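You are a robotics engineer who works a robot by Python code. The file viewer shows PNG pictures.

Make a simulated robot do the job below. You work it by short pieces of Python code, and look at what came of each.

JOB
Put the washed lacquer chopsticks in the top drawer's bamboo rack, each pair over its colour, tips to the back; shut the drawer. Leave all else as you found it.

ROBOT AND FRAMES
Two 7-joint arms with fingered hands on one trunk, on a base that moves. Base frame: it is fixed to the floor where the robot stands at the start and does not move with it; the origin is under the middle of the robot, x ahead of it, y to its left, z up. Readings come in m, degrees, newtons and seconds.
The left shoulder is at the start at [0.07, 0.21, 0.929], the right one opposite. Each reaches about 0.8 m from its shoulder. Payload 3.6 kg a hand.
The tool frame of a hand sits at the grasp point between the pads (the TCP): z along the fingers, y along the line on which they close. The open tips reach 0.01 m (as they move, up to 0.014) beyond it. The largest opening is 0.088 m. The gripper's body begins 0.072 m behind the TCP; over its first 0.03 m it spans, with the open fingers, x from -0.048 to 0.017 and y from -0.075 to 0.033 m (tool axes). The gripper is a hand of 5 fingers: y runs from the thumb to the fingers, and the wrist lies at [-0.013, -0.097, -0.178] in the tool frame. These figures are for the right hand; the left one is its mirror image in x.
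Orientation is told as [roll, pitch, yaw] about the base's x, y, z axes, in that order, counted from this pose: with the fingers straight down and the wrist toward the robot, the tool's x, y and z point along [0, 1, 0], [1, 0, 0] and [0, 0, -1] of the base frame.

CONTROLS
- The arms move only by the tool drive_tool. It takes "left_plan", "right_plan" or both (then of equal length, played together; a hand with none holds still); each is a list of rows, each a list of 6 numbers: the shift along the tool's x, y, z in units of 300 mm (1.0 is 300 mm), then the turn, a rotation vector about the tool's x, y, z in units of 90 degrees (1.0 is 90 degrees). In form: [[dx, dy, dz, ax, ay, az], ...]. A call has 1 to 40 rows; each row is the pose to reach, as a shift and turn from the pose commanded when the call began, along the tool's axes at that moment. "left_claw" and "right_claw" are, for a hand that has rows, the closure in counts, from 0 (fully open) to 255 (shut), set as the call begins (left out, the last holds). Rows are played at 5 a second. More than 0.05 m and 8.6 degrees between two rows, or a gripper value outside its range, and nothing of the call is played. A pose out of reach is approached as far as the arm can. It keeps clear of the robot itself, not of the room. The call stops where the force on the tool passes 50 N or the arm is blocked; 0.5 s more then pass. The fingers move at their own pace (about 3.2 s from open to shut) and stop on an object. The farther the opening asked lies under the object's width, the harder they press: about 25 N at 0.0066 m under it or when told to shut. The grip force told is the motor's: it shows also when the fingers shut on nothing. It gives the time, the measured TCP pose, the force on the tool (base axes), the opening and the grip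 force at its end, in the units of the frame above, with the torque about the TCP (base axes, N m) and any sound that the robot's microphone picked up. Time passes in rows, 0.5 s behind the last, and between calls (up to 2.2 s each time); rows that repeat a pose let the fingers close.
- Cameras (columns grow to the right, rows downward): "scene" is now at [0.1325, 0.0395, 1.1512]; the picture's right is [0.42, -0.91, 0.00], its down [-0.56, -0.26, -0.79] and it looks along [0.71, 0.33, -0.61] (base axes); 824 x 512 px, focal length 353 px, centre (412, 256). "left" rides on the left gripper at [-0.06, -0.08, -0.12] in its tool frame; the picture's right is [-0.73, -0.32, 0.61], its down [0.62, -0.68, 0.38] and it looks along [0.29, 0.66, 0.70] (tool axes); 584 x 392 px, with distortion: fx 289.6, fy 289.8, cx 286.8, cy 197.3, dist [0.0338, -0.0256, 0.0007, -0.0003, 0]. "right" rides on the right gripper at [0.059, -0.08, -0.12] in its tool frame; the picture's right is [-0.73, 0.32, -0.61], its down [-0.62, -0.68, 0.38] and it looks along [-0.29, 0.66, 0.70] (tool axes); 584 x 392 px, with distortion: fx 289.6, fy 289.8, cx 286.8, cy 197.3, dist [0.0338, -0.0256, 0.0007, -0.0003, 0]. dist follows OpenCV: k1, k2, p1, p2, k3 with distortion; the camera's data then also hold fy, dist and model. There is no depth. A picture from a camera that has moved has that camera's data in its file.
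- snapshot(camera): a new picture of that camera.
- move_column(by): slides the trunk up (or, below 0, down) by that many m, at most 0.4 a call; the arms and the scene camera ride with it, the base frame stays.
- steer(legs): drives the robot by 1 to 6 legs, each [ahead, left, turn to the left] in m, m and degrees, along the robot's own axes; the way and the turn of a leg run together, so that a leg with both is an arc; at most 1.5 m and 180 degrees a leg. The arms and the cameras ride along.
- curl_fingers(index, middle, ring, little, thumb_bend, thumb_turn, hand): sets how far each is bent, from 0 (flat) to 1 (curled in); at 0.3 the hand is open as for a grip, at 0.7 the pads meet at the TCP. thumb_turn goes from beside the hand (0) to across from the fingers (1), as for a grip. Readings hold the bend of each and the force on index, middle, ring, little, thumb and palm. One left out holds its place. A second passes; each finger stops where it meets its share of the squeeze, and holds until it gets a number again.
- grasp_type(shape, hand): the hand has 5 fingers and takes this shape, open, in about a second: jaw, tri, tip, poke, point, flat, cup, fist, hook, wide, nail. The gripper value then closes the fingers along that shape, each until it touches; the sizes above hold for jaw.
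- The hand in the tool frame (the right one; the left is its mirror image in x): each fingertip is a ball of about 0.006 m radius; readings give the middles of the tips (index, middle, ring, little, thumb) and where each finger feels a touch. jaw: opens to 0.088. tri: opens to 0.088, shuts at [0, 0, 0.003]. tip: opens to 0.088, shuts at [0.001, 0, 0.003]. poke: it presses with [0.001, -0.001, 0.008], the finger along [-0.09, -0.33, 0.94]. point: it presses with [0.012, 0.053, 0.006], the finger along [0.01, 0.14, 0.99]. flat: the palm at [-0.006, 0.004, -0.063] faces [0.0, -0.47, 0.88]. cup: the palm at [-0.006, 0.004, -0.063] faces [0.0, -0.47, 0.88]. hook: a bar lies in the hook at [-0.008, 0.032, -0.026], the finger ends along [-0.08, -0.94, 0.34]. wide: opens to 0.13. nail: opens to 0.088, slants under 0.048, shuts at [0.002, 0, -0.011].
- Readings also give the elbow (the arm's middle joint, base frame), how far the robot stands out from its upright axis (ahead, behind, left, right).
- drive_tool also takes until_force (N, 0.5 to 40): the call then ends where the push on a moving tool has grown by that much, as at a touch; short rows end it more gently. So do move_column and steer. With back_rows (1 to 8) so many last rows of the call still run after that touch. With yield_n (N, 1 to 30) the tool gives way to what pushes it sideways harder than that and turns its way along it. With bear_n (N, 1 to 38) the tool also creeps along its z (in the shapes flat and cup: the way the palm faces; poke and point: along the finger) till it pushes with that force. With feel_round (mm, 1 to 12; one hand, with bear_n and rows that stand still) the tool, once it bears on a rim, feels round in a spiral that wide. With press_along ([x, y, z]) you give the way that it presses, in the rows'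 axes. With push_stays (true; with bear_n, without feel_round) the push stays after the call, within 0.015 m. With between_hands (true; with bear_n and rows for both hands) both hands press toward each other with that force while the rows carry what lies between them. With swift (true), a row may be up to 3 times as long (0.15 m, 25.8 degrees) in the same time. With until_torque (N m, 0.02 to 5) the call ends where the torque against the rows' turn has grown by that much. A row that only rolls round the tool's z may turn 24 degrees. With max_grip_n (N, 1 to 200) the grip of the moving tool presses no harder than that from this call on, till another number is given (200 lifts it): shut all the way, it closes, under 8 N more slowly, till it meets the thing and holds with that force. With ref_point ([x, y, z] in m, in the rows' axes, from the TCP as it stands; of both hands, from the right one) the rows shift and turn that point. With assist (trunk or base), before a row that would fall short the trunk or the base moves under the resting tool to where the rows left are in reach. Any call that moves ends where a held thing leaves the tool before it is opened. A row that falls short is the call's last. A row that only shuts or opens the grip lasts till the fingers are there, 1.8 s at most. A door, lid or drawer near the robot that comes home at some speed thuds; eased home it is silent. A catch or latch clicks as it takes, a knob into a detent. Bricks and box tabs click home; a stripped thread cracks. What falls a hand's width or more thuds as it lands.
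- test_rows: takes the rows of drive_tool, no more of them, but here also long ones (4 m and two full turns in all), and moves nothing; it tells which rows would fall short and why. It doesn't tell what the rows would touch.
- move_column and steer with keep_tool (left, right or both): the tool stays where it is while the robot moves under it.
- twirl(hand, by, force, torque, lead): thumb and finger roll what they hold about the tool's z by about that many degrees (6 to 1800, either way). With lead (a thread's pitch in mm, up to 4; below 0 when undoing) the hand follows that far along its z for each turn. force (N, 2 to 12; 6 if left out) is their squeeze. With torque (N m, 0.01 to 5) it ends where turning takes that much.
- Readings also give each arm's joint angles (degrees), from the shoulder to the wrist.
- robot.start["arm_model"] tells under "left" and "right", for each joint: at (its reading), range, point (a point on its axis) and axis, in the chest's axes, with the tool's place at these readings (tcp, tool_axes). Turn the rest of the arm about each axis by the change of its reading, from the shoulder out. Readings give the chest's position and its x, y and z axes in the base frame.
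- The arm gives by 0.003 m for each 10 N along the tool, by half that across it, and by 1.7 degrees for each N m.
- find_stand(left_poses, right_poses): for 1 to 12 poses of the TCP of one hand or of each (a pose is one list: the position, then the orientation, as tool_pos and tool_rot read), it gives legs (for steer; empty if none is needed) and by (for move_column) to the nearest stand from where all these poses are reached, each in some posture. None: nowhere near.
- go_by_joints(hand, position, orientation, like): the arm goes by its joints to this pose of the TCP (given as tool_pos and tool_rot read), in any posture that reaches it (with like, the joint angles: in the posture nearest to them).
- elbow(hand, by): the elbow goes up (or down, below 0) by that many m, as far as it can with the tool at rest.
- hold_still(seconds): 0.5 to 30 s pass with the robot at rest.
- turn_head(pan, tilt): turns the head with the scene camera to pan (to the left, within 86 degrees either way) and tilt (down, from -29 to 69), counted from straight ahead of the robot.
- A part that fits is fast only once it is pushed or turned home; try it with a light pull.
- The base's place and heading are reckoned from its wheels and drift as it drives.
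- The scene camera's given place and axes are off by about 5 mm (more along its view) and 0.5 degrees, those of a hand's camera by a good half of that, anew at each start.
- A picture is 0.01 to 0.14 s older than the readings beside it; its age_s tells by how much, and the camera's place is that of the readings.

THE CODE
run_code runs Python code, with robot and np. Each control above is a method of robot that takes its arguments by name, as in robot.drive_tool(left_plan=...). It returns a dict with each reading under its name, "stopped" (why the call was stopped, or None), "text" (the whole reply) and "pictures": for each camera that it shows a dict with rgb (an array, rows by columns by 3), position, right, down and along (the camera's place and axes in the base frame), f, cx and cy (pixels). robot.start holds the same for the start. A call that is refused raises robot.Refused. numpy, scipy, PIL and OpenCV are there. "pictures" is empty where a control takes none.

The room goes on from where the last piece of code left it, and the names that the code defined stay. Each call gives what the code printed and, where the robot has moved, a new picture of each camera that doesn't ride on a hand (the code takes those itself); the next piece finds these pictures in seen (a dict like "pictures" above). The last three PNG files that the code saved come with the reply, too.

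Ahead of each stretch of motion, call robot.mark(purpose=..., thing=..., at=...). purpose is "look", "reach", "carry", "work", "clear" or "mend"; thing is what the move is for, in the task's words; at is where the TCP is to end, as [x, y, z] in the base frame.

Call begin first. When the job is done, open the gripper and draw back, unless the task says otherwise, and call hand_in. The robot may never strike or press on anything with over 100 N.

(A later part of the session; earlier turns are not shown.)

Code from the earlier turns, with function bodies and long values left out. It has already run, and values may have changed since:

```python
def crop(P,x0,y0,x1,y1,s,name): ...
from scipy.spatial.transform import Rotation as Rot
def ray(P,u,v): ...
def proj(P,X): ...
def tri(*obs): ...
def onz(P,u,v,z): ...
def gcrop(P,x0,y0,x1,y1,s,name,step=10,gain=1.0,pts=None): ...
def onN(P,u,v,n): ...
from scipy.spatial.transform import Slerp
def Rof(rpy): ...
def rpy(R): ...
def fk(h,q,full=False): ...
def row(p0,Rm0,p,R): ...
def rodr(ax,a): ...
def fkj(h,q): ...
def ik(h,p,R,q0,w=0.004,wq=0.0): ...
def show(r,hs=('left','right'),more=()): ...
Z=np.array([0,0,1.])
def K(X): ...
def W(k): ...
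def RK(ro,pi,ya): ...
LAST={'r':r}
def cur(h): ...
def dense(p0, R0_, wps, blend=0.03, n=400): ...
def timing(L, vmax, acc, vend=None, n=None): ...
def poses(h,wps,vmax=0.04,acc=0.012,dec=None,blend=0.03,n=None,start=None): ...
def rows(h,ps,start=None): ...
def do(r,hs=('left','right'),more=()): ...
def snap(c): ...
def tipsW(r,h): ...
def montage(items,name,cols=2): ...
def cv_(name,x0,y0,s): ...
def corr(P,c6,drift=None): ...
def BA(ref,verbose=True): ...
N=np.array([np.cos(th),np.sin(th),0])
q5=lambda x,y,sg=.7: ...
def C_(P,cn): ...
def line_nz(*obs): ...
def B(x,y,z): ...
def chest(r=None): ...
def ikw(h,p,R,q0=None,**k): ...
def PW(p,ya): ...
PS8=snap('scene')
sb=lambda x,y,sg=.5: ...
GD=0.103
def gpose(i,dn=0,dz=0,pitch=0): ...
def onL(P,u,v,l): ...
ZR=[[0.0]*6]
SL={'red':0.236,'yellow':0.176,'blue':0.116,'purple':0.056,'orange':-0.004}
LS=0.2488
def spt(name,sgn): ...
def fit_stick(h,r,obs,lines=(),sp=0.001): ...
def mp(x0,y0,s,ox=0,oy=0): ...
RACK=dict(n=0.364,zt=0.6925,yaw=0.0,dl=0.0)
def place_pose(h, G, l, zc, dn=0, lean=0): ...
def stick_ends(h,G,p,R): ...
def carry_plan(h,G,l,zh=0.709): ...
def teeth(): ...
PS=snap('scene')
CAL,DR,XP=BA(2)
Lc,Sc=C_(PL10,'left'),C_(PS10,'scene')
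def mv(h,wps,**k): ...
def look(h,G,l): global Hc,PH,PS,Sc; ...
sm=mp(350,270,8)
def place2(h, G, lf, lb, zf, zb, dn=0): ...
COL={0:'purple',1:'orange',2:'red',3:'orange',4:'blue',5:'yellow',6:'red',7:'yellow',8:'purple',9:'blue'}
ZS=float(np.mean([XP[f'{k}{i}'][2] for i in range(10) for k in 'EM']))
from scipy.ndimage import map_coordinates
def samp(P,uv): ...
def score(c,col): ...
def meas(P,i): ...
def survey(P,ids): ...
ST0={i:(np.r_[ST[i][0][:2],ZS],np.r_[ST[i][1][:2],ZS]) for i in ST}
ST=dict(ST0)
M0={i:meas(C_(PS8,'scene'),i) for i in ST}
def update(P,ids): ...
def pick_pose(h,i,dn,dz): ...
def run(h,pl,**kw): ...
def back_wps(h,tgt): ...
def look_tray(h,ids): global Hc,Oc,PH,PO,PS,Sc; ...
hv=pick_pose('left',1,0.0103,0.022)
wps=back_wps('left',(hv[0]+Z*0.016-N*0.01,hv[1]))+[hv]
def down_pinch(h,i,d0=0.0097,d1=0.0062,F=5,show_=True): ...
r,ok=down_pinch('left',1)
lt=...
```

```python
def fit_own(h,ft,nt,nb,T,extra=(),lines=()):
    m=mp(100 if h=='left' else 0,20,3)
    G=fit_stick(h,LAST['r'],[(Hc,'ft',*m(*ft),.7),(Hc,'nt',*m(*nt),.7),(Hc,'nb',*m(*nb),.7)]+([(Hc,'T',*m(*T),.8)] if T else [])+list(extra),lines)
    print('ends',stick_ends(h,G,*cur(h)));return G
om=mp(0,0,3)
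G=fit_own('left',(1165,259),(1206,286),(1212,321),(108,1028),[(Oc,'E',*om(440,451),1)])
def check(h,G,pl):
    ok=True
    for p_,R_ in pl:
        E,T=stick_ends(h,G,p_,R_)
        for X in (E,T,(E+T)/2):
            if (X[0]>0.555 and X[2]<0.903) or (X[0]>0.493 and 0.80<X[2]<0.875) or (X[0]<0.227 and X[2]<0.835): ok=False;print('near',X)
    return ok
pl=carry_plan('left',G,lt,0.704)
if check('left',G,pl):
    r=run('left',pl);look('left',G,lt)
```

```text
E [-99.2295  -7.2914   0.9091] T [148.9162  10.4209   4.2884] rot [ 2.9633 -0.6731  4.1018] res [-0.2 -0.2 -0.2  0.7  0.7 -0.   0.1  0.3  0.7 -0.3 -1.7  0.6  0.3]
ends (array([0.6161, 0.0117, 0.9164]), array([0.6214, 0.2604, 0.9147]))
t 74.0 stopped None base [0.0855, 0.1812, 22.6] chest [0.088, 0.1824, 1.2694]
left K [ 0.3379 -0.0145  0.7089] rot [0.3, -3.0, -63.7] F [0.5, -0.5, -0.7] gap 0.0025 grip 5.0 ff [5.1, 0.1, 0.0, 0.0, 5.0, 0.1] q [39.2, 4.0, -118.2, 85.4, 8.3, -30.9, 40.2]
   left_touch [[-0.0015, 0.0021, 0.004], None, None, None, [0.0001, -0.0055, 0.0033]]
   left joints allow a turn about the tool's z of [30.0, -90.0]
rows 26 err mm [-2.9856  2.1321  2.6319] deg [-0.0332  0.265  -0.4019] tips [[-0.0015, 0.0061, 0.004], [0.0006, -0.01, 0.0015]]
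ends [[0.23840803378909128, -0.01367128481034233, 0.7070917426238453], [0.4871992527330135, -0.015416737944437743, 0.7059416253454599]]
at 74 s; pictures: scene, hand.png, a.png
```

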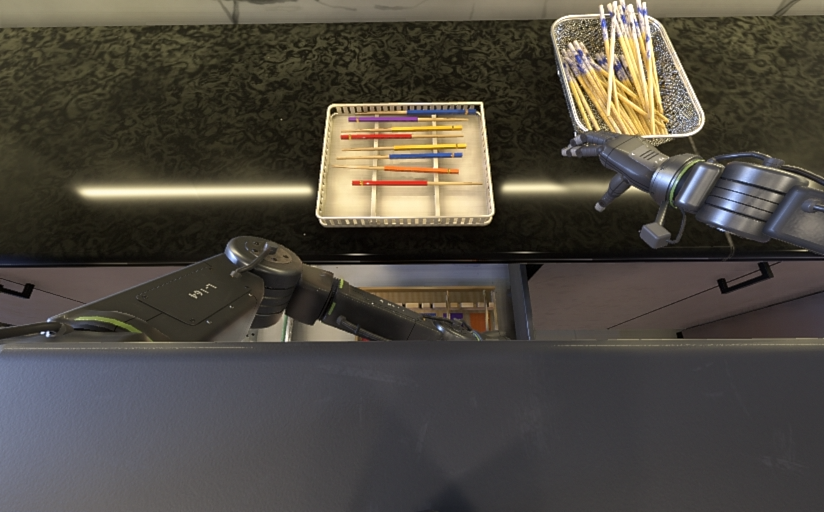

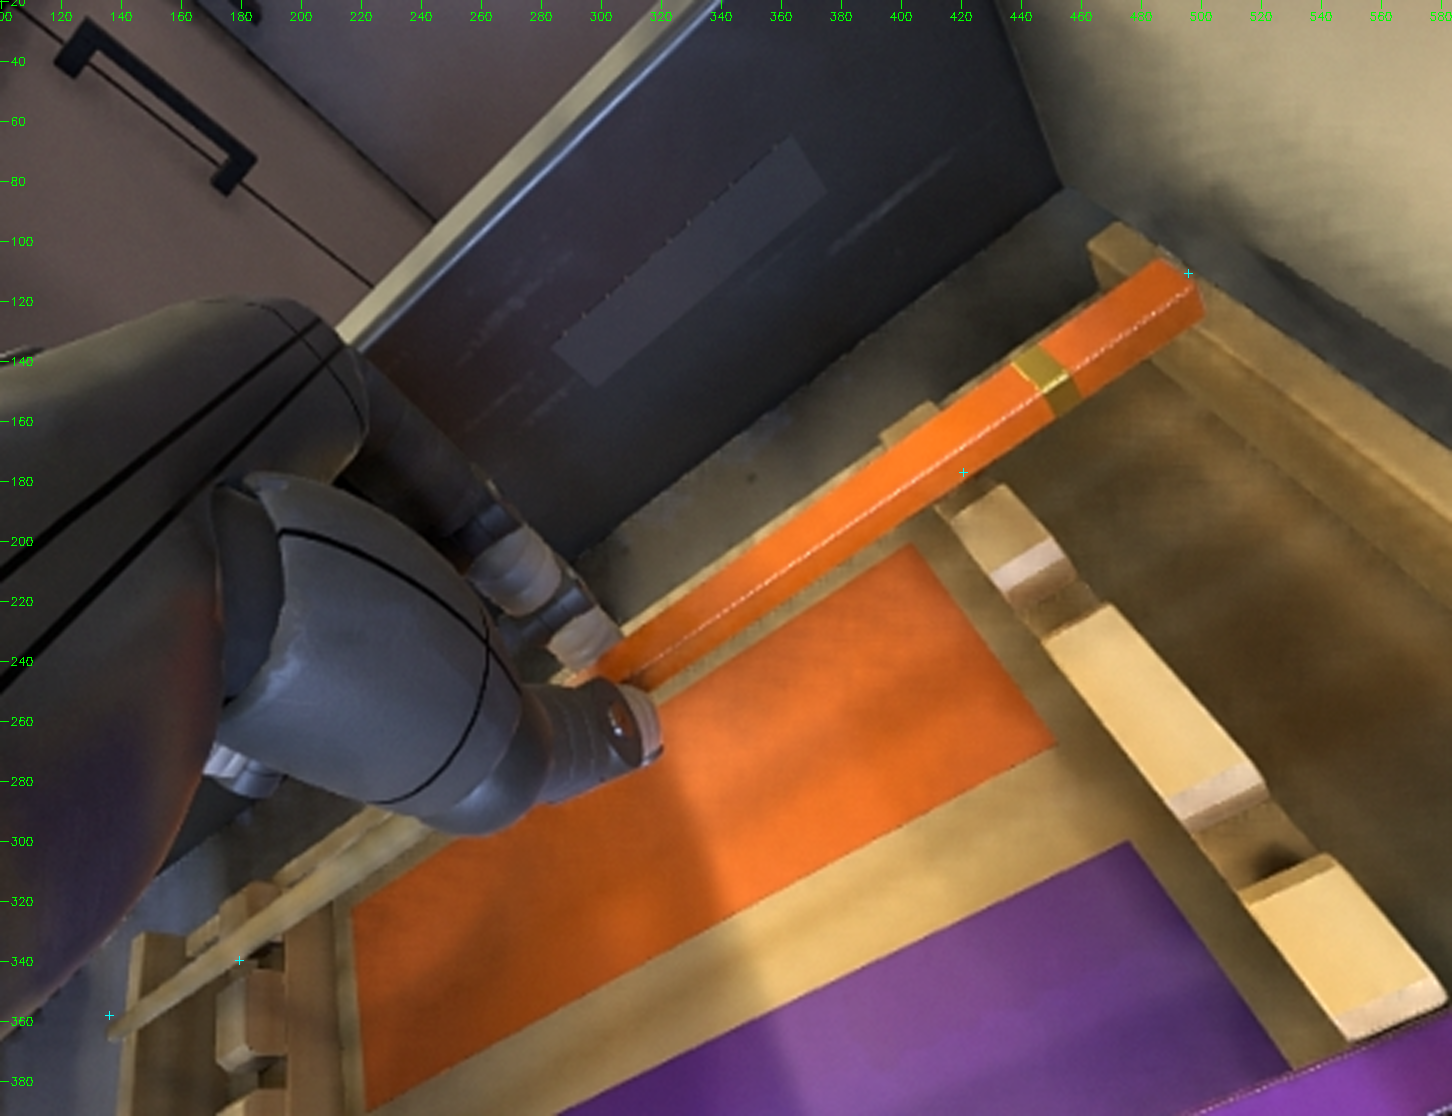

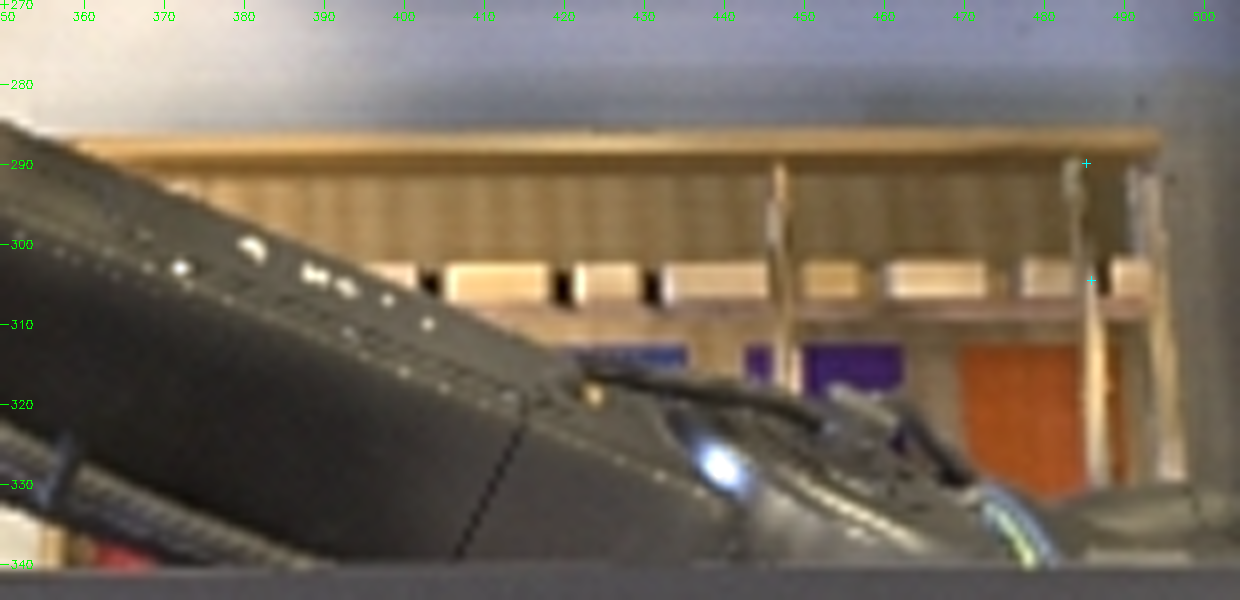

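```python
def rack_check(P,verbose=True):
    # offsets of the strips' edges as seen against the model -> shift of the rack as this camera sees it
    rowsA=[];bb=[];off=np.linspace(-0.005,0.005,41)
    for col,lc in SL.items():
        if col=='yellow': continue
        lc=lc+RACK['dl']
        E_=[([n,lc+s*0.022,0.6689],[0,s,0]) for n in np.arange(0.292,0.442,0.008) for s in(1,-1)]+[([n,lc+d,0.6689],[s,0,0]) for n,s in((0.2861,-1),(0.4455,1)) for d in(-0.016,-0.008,0,0.008,0.016)]
        for X,nn in E_:
            X=np.array(X);nn=np.array(nn,float);pw=W(X+np.outer(off,nn))
            if (pw[0]-P['position'])@P['along']<0.05: continue
            uv=proj(P,pw)
            if uv.min()<2 or uv[:,0].max()>581 or uv[:,1].max()>389: continue
            c=samp(P,uv);sc=score(c,col);a,b=sc[:6].mean(),sc[-6:].mean();co=c[-6:].mean(0)
            if a-b<0.12 or not(co[0]>co[1]>co[2]*1.25) or sc[:8].std()>0.03 or sc[-8:].std()>0.03: continue
            cc=c@(c[:6].mean(0)-co);w=np.clip((cc-cc[-6:].mean())/(cc[:6].mean()-cc[-6:].mean()),0,1)
            e=off[0]+(w.sum()-0.5)*(off[1]-off[0]);f=(X[0]-0.274)/0.1836
            rowsA.append([nn[0],nn[1]*(1-f),nn[1]*f,1]);bb.append(e)
    A=np.array(rowsA);bb=np.array(bb);w=np.ones(len(bb))
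    for it in range(8):
        x=np.linalg.solve((A*w[:,None]).T@A+0.05*np.eye(4),(A*w[:,None]).T@bb);w=1/(1+((A@x-bb)/0.0004)**2)
    if verbose: print('rack seen off by n, l front, l back, bias (mm)',x*1000,len(bb),w.sum().round())
    return x
rk=rack_check(Hc)
G=fit_own('left',(1161,257),(1199,282),(1206,318),(110,1035),lines=[(Sc,*sm(1075,180),.001),(Sc,*sm(1096,400),.0007)])
def seat(h,G,l,rk,k=0.6):
    lf,lb,dn=l+rk[1]*0.8,l+rk[2]*k,rk[0]*0.8
    wps=[place2(h,G,lf,lb,0.699,0.702,dn),place2(h,G,lf,lb,0.6895,0.697,dn),place2(h,G,lf,lb,0.687,0.688,dn)]
    return run(h,poses(h,wps,vmax=0.005,acc=0.004,dec=0.003,blend=0.002),until_force=3)
r=seat('left',G,lt,rk);look('left',G,lt)
```

```text
rack seen off by n, l front, l back, bias (mm) [ 1.3894 -0.2129 -0.433   0.0951] 44 40.0
E [-98.099   -7.5925   2.155 ] T [150.2557   7.0026   5.0517] rot [ 3.1849 -0.5738  3.3808] res [-1.1 -0.5  0.2  0.8  0.9 -0.3 -0.2 -0.2 -0.   0.3 -0.1 -0.5  0.3]
ends (array([ 0.2395, -0.0134,  0.7058]), array([ 0.4883, -0.012 ,  0.705 ]))
t 76.0 stopped None base [0.0855, 0.1812, 22.6] chest [0.088, 0.1823, 1.2694]
left K [ 0.3409 -0.018   0.6905] rot [0.9, -3.2, -63.8] F [0.4, 0.3, -0.4] gap 0.0022 grip 4.8 ff [5.1, 0.0, 0.0, 0.0, 5.1, 0.0] q [36.8, 2.5, -117.8, 79.6, 6.5, -27.7, 39.8]
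   left_touch [[-0.0013, 0.0016, 0.0038], None, None, None, [-0.0007, -0.0052, 0.003]]
   left joints allow a turn about the tool's z of [30.0, -80.0]
rows 7 err mm [ 0.0315  0.3675 -0.254 ] deg [ 0.0247 -0.1065  0.2831] tips [[-0.0015, 0.0061, 0.004], [0.0006, -0.01, 0.0015]]
ends [[0.24254523187026064, -0.016771065822143518, 0.6863863101016371], [0.49133612556546213, -0.01566348591447464, 0.6882041332754002]]
at 76 s; pictures: scene, hand.png, a.png
```

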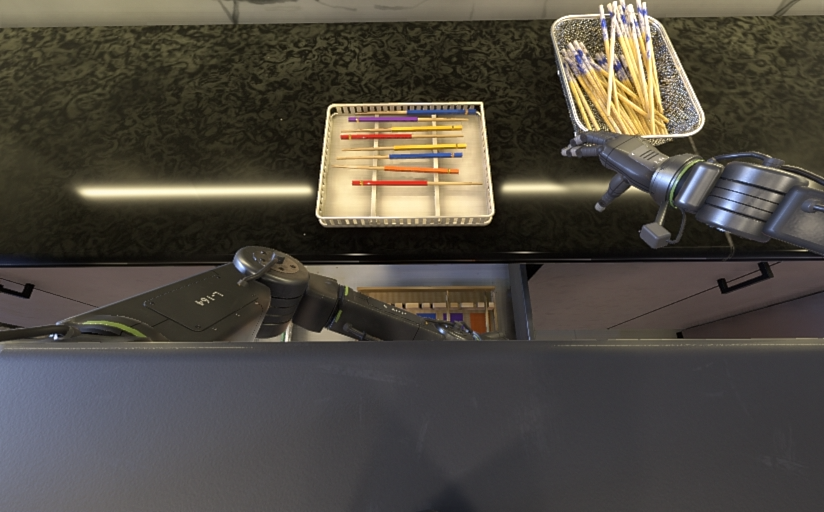

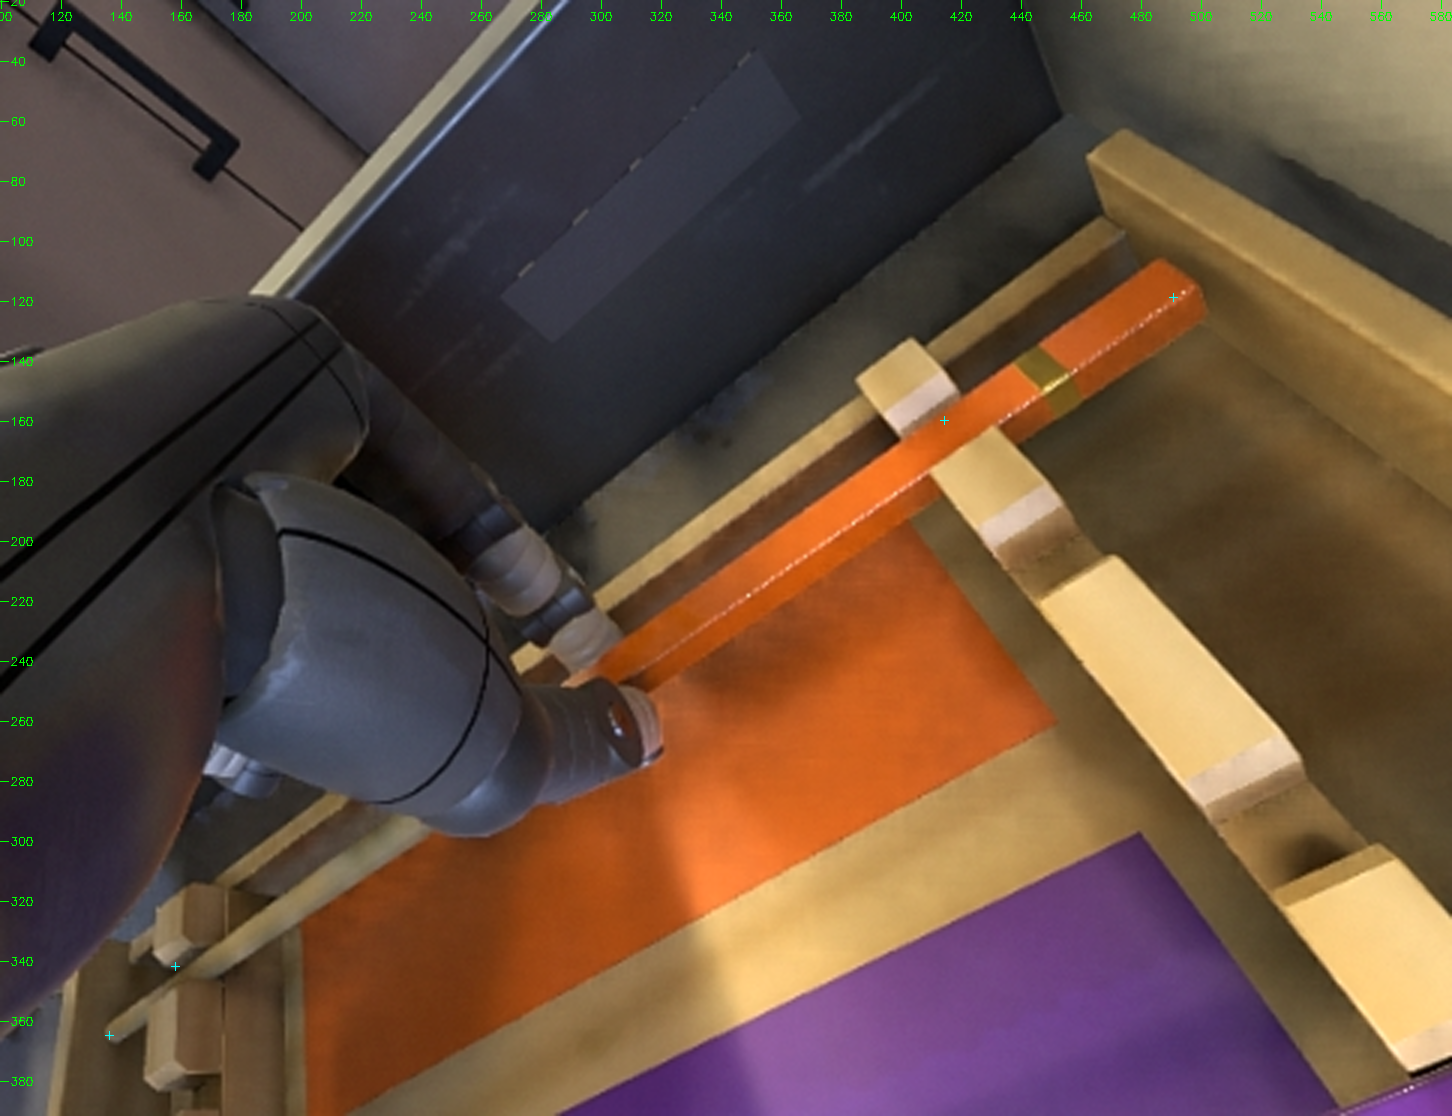

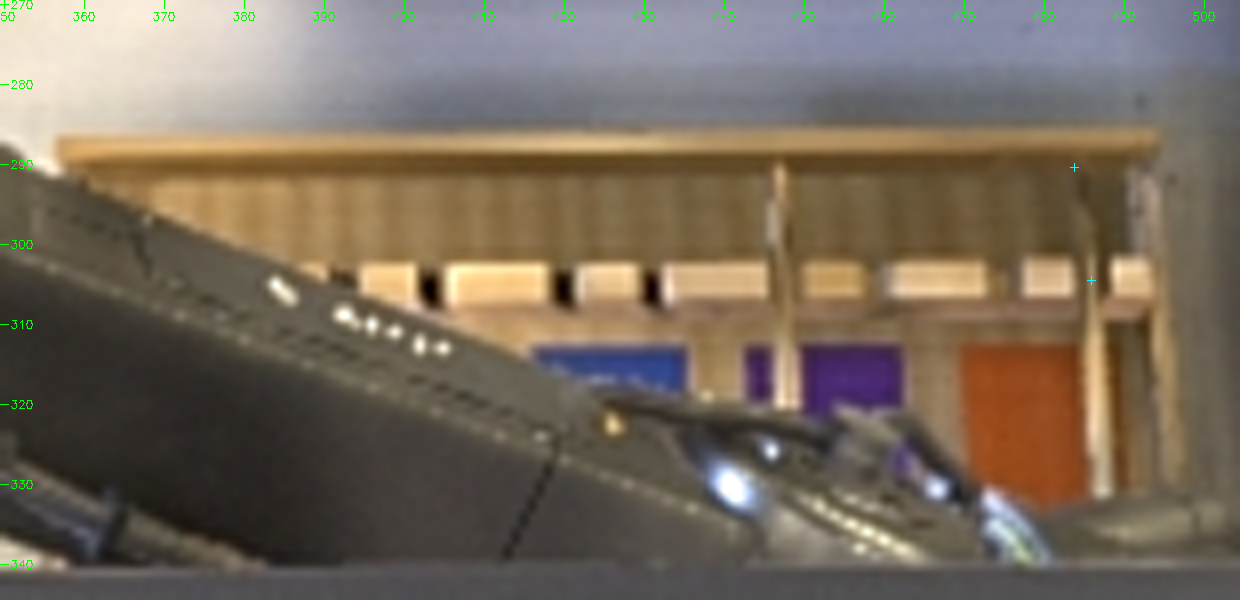

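```python
def release(h,col,claw=224):
    robot.mark(purpose='clear',thing=col+' lacquer chopstick',at=list(cur(h)[0]+Z*0.04))
    r=do(robot.drive_tool(**{h+'_plan':ZR,h+'_claw':claw}),(h,));print('tips',np.array(r[h+'_fingertips'])[[0,4]].tolist())
    P=snap(h);gcrop(P,*((100,20,584,392) if h=='left' else (0,20,484,392)),2,'rel.png',step=20,gain=1.2)
    return r,max(r[h+'_finger forces'])<0.4
def to_hover(h,i,d0=0.0097,claw=213):
    hv=pick_pose(h,i,d0,0.022);hv=(hv[0]-N*(0.0128-LAST['r'][h+'_fingertips'][0][1]),hv[1])
    robot.mark(purpose='reach',thing=COL[i]+' lacquer chopstick',at=list(hv[0]-Z*0.022))
    wps=back_wps(h,(hv[0]+Z*0.016-N*0.01,hv[1]))+[hv]
    return run(h,poses(h,wps,vmax=0.04,acc=0.008,dec=0.006,blend=0.04),**({'claw':claw} if claw else {}))
r,ok=release('left','orange')
update(Sc,[2,3,4])
if ok:
    r=to_hover('left',3,0.0125);look_tray('left',[2,3,4])
```

```text
t 77.5 stopped None base [0.0855, 0.1812, 22.6] chest [0.088, 0.1824, 1.2694]
left K [ 0.341  -0.0179  0.6905] rot [0.9, -3.2, -63.8] F [-0.4, 0.2, -0.7] gap 0.0097 grip 0.1 ff [0.2, 0.0, 0.0, 0.0, 0.0, 0.1] q [36.8, 2.5, -117.8, 79.6, 6.6, -27.6, 39.8]
   left_mean force [-0.14, 0.03, 0.07]
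   right_mean force [0.11, -0.05, 0.04]
   left joints allow a turn about the tool's z of [30.0, -80.0]
tips [[-0.0012, 0.0104, 0.0041], [-0.0006, -0.0121, 0.0019]]
2 red [0.6466 0.1555 0.8807] yaw -1.2 moved 0.0 -0.0
3 orange [0.6784 0.1564 0.8807] yaw -3.6 moved -0.1 -0.1
4 blue [0.7091 0.1474 0.8807] yaw 1.2 moved 0.0 -0.2
t 81.9 stopped None base [0.0855, 0.1812, 22.6] chest [0.0884, 0.1831, 1.2701]
left K [0.6792 0.1534 0.9047] rot [0.0, -3.7, 21.3] F [0.0, 0.2, -0.8] gap 0.0127 grip 0.0 ff [0.0, 0.0, 0.0, 0.1, 0.0, 0.1] q [52.1, 22.7, -78.5, 97.9, 16.0, -77.2, 74.6]
   left joints allow a turn about the tool's z of [140.0, -90.0]
rows 19 err mm [ 1.3428 -3.189  -1.3293] deg [ 0.0062  0.2999 -0.2368] tips [[-0.0008, 0.0132, 0.0044], [0.0, -0.0143, 0.0022]]
at 82 s; pictures: scene, rel.png, hand.png, other.png
```

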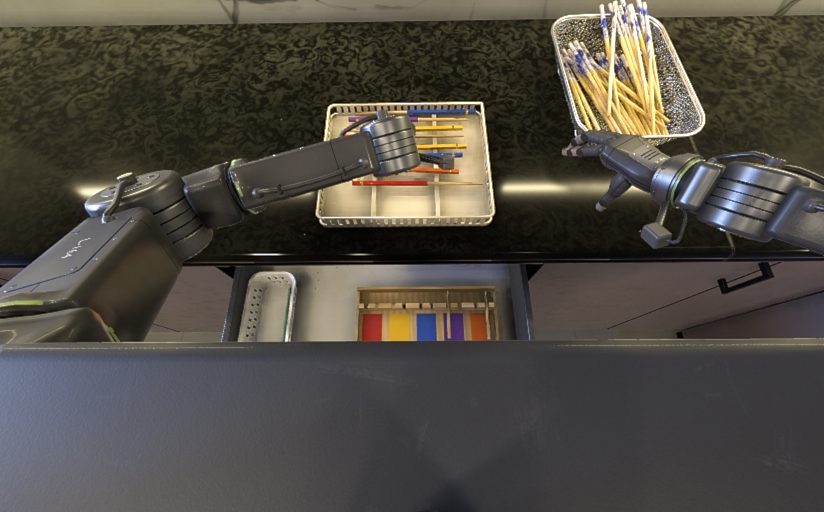

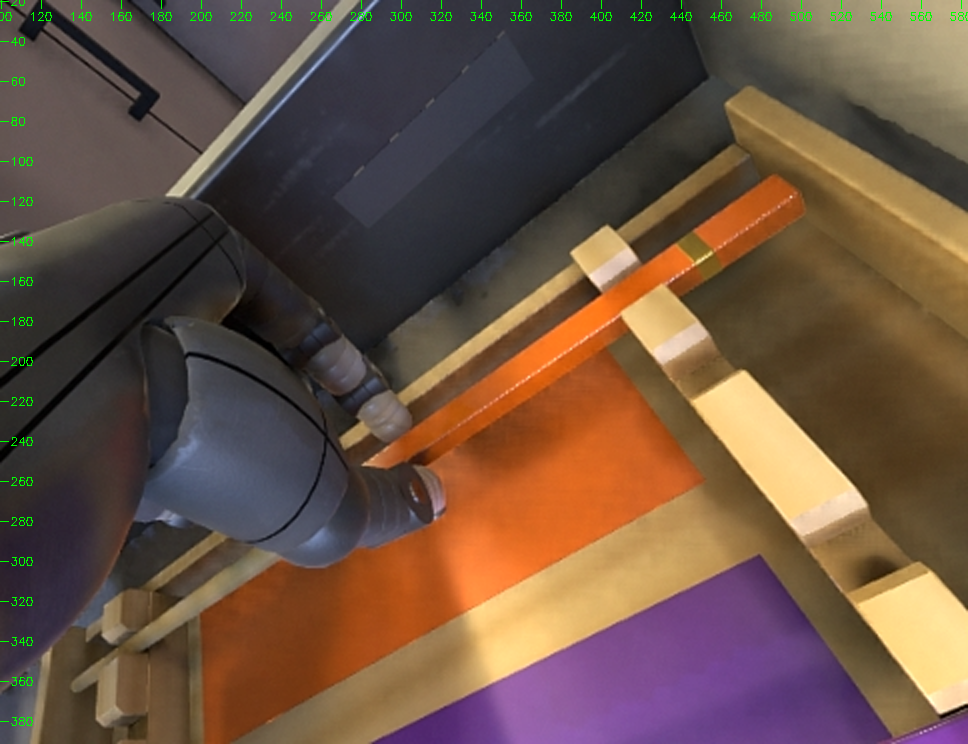

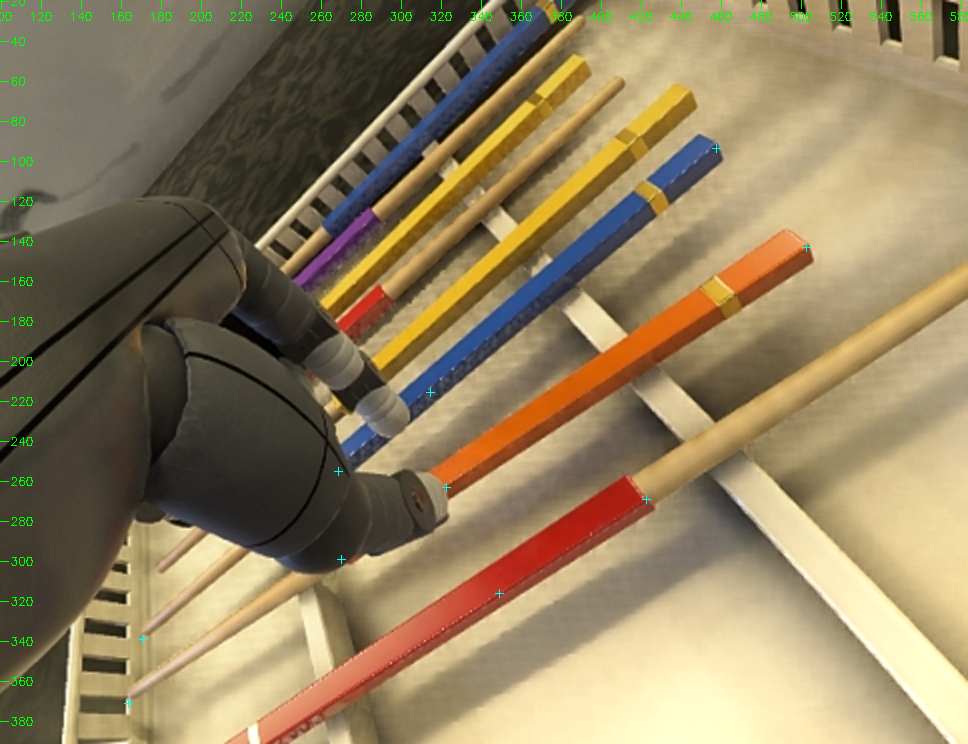

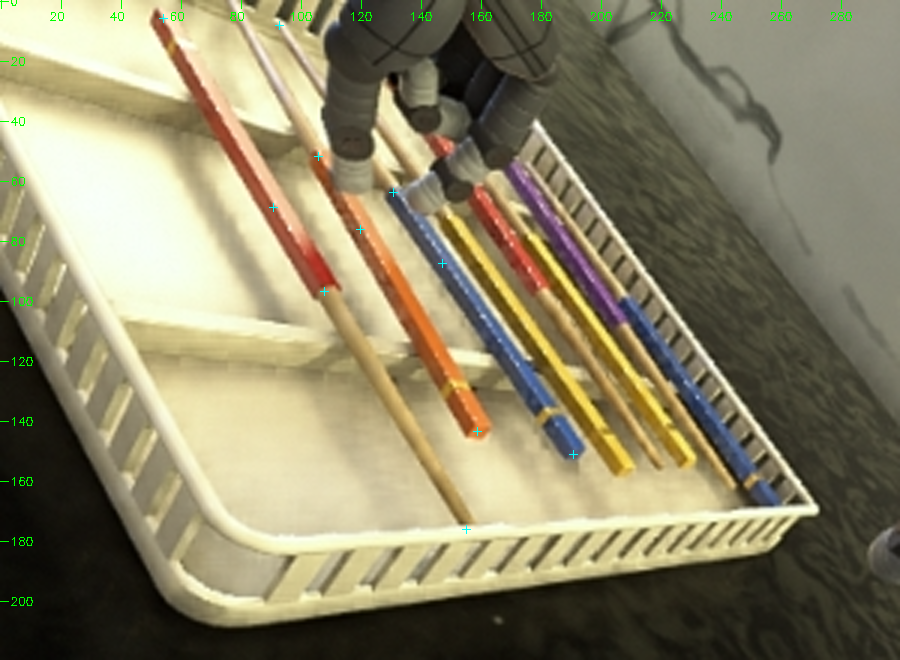

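```python
r,ok=down_pinch('left',3,0.0138,0.0138)
look_tray('left',[2,4]);gcrop(PH,100,20,584,392,3,'hand.png',step=20,gain=1.0)
```

```text
t 83.4 stopped None base [0.0855, 0.1812, 22.6] chest [0.0884, 0.1831, 1.27]
left K [0.6775 0.1583 0.8843] rot [0.1, -4.2, 21.1] F [0.5, 0.1, -0.2] gap 0.0127 grip 0.1 ff [0.0, 0.0, 0.0, 0.0, 0.0, 0.0] q [50.2, 22.8, -79.4, 96.0, 13.5, -74.4, 75.4]
   left joints allow a turn about the tool's z of [60.0, -10.0]
rows 5 err mm [-1.276   1.7043  0.1667] deg [ 0.0952 -0.2022 -0.4297] tips [[-0.0008, 0.0132, 0.0044], [0.0, -0.0143, 0.0022]]
tips [[0.6909, 0.1572, 0.8809], [0.6634, 0.1587, 0.8811]]
t 84.7 stopped None base [0.0855, 0.1812, 22.6] chest [0.0883, 0.1831, 1.27]
left K [0.6775 0.1583 0.8843] rot [0.0, -4.2, 21.1] F [-0.3, 0.3, 0.7] gap 0.0026 grip 5.0 ff [5.3, 0.1, 0.1, 0.0, 5.3, 0.1] q [50.2, 22.8, -79.4, 96.0, 13.5, -74.4, 75.4]
   left_mean force [0.07, -0.17, -0.2]
   left_touch [[-0.0015, 0.0032, 0.0036], None, None, None, [-0.0005, -0.0046, 0.0036]]
   right_mean force [-0.11, 0.07, -0.07]
   left joints allow a turn about the tool's z of [60.0, -10.0]
left_fingertips [[-0.0011, 0.006, 0.0043], [0.0068, -0.0028, -0.0442], [0.0198, -0.006, -0.0508], [0.0303, -0.0066, -0.0559], [-0.0002, -0.0085, 0.0022]]
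at 85 s; pictures: scene, other.png, hand.png
```

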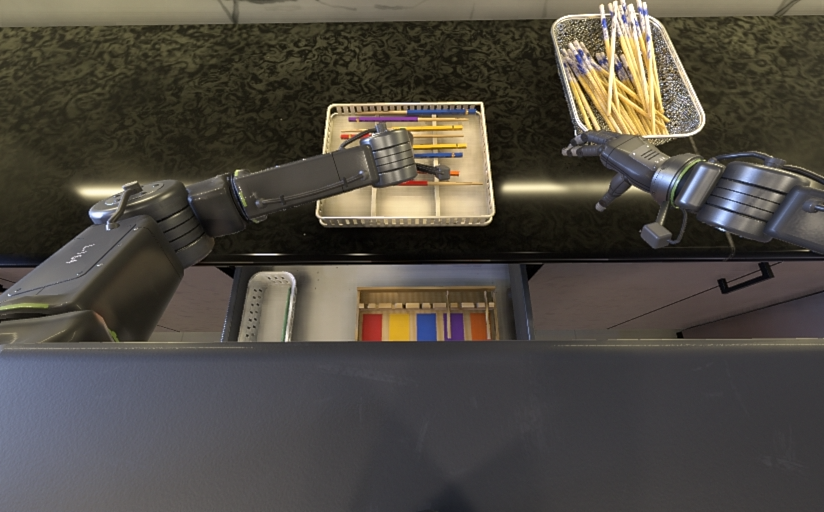

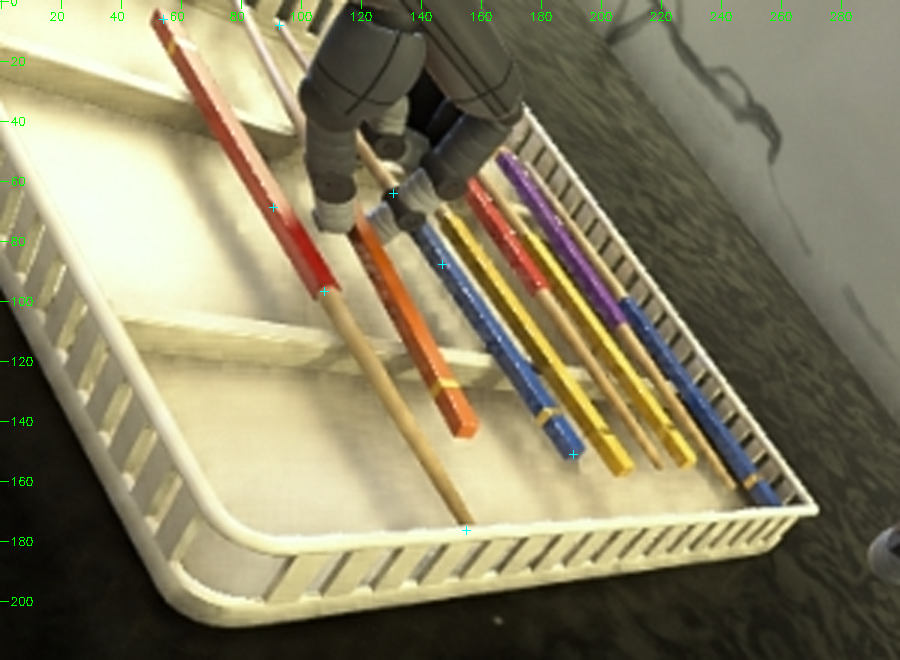

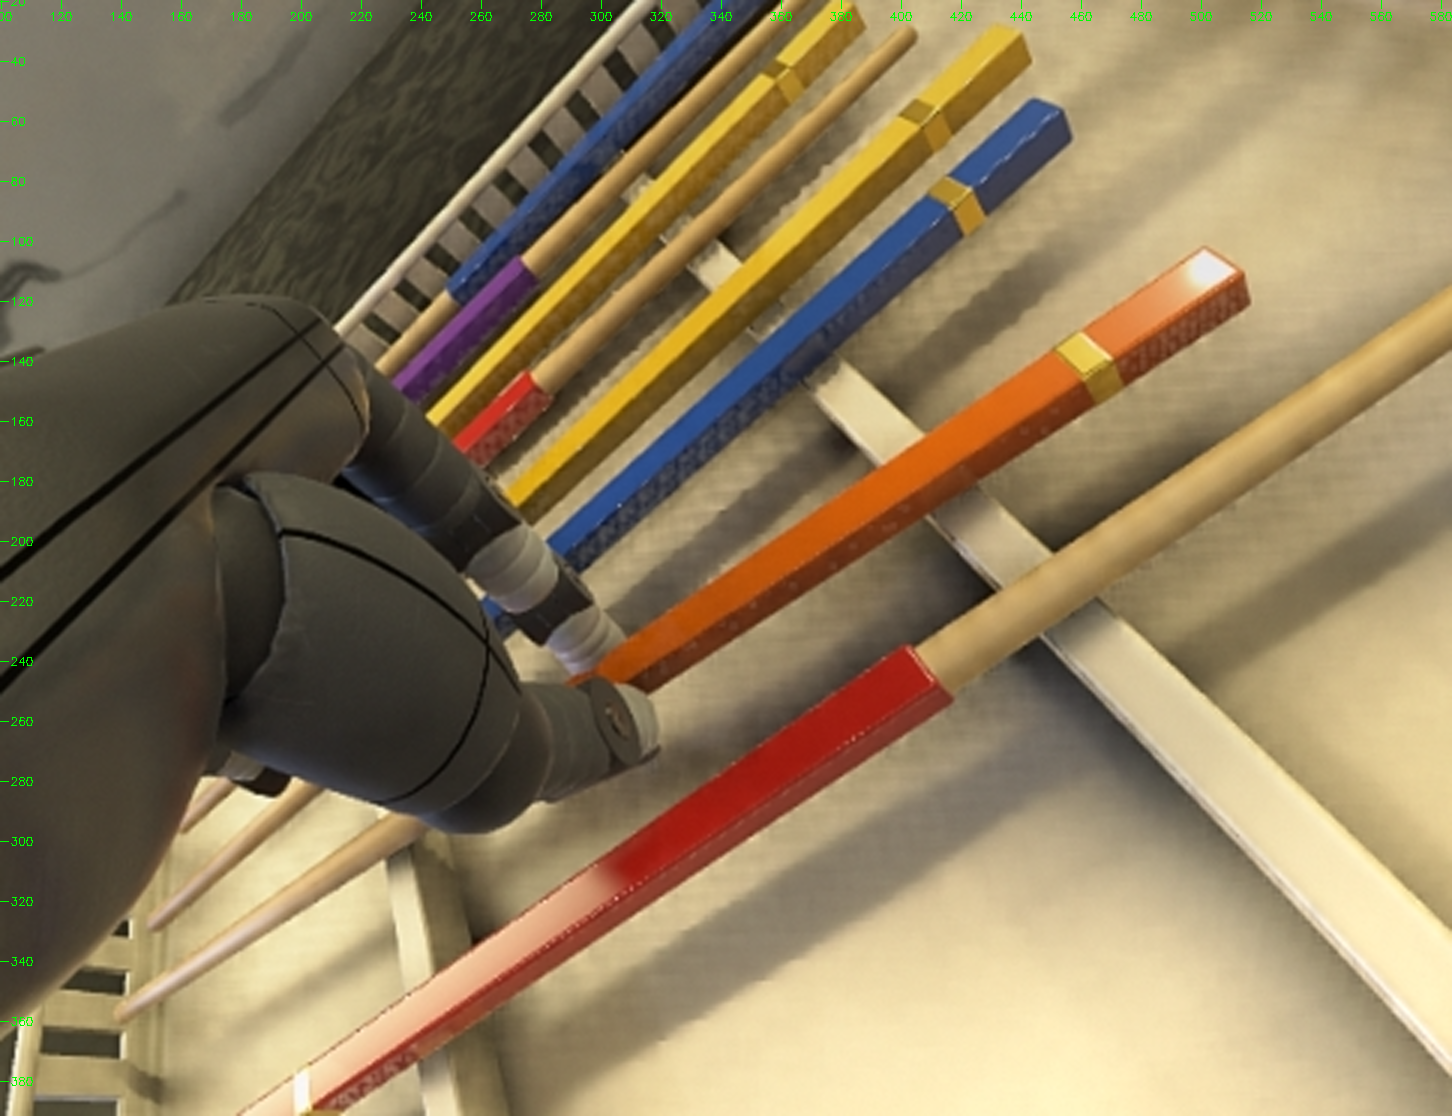

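```python
TGT={}
def est(h):
    p,R=cur(h)
    if h in TGT and np.linalg.norm(TGT[h][0]-p)<0.006:
        return p+0.35*(TGT[h][0]-p),Rot.from_rotvec(0.35*Rot.from_matrix(TGT[h][1]@R.T).as_rotvec()).as_matrix()@R
    return p,R
def rep(h,pl):
    r=LAST['r'];p,R=cur(h)
    if r['stopped']: TGT.pop(h,None)
    else: TGT[h]=pl[-1]
    print(h,'rows',len(pl),'err mm',K(p-pl[-1][0])*1000,'deg',K(np.degrees(Rot.from_matrix(R@pl[-1][1].T).as_rotvec())),'tips',np.array(r[h+'_fingertips'])[[0,4]].tolist(),'elbow',K(r[h+'_elbow']))
def run(h,pl,**kw):
    rw=rows(h,pl,est(h));tx=robot.test_rows(**{h+'_plan':rw})['text']
    if not tx.startswith('every'): print('NOT RUN',len(pl),tx);return None
    if 'claw' in kw: kw[h+'_claw']=kw.pop('claw')
    r=do(robot.drive_tool(**{h+'_plan':rw},**kw),(h,));rep(h,pl);return r
def carry_plan(h,G,l,zh=0.705,za=0.885):
    p,Rc=cur(h);p=p+Z*0.040-N*0.003;a=place_pose(h,G,l,za,dn=-0.008);b=place_pose(h,G,l,0.80,dn=-0.004);c=place_pose(h,G,l,zh)
    sl=Slerp([0,1],Rot.from_matrix([Rc,a[1]]));k0=K(p);k1=K(a[0])
    f=(k0[0]-0.40)/(k0[0]-k1[0]);m=p+(a[0]-p)*f;m[2]=0.919
    return poses(h,[(p,Rc),(m,sl(f).as_matrix()),a,b,c],vmax=0.036,acc=0.006,dec=0.005,blend=[0.012,0.025,0.025,0.025])
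G=fit_own('left',(1205,245),(1245,271),(1252,304),(118,1018),[(Oc,'E',*om(467,430),1)])
lt=SL['orange']+0.012
def carry(h,G,l,col,**k):
    pl=carry_plan(h,G,l,**k)
    if check(h,G,pl):
        robot.mark(purpose='carry',thing=col+' lacquer chopstick',at=list(pl[-1][0]-Z*0.017))
        r=run(h,pl)
        if r: look(h,G,l)
        return r
r=carry('left',G,lt,'orange');rk=rack_check(Hc)
```

```text
E [-103.6318   -6.1138    3.5997] T [144.6646   9.6641   2.4118] rot [3.9666 0.3995 3.625 ] res [-0.6 -0.7  0.5 -0.1  0.2  1.   0.1  0.3  0.1 -0.2 -1.7  0.3  0.3]
ends (array([0.6689, 0.0549, 0.8803]), array([0.6911, 0.3027, 0.8826]))
near [0.6685 0.0549 0.8861]
near [0.6906 0.3027 0.8884]
near [0.6796 0.1788 0.8873]
near [0.6676 0.0549 0.8977]
near [0.6897 0.3027 0.9001]
near [0.6787 0.1788 0.8989]
Traceback (most recent call last):
  File "code52", line 32, in <module>
    r=carry('left',G,lt,'orange');rk=rack_check(Hc)
                                     ~~~~~~~~~~^^^^
  File "code49", line 21, in rack_check
    x=np.linalg.solve((A*w[:,None]).T@A+0.05*np.eye(4),(A*w[:,None]).T@bb);w=1/(1+((A@x-bb)/0.0004)**2)
                      ~~~~~~~~~~~~~~~~~^~~~~~~~~~~~~~~
ValueError: operands could not be broadcast together with shapes (0,) (4,4)
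at 85 s; pictures: none, as the robot has not moved
```

```python
def check(h,G,pl):
    ok=True;p0=cur(h)[0]
    for p_,R_ in pl:
        if np.linalg.norm((p_-p0)[:2])<0.004: continue
        E,T=stick_ends(h,G,p_,R_)
        for X in (E,T,(E+T)/2):
            if (X[0]>0.555 and X[2]<0.905) or (X[0]>0.493 and 0.80<X[2]<0.875) or (X[0]<0.227 and X[2]<0.835): ok=False;print('near',X)
    return ok
r=carry('left',G,lt,'orange')
if r: rk=rack_check(Hc)
```

```text
t 90.4 stopped None base [0.0855, 0.1812, 22.6] chest [0.0874, 0.1822, 1.2701]
left K [0.3507 0.0051 0.7092] rot [-0.7, -4.1, -63.1] F [-0.1, 0.6, -0.6] gap 0.002 grip 4.8 ff [5.0, 0.0, 0.1, 0.0, 5.1, 0.1] q [36.7, 9.8, -112.8, 87.3, 11.4, -28.4, 31.5]
   left_touch [[-0.0016, 0.0031, 0.0037], None, None, None, [-0.001, -0.0049, 0.0028]]
   left joints allow a turn about the tool's z of [30.0, -90.0]
left rows 26 err mm [ 5.4714 -3.063   1.1361] deg [-0.1605  0.1633  0.6432] tips [[-0.0011, 0.006, 0.0043], [-0.0008, -0.0089, 0.0027]] elbow [0.3926 0.3728 1.0167]
ends [[0.2468773363729951, 0.00326332648742846, 0.7064354978381914], [0.4956606508166599, 0.006055167348696131, 0.7057227012122477]]
rack seen off by n, l front, l back, bias (mm) [0.5668 0.0238 0.0357 0.1647] 53 43.0
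at 90 s; pictures: scene, hand.png, a.png
```

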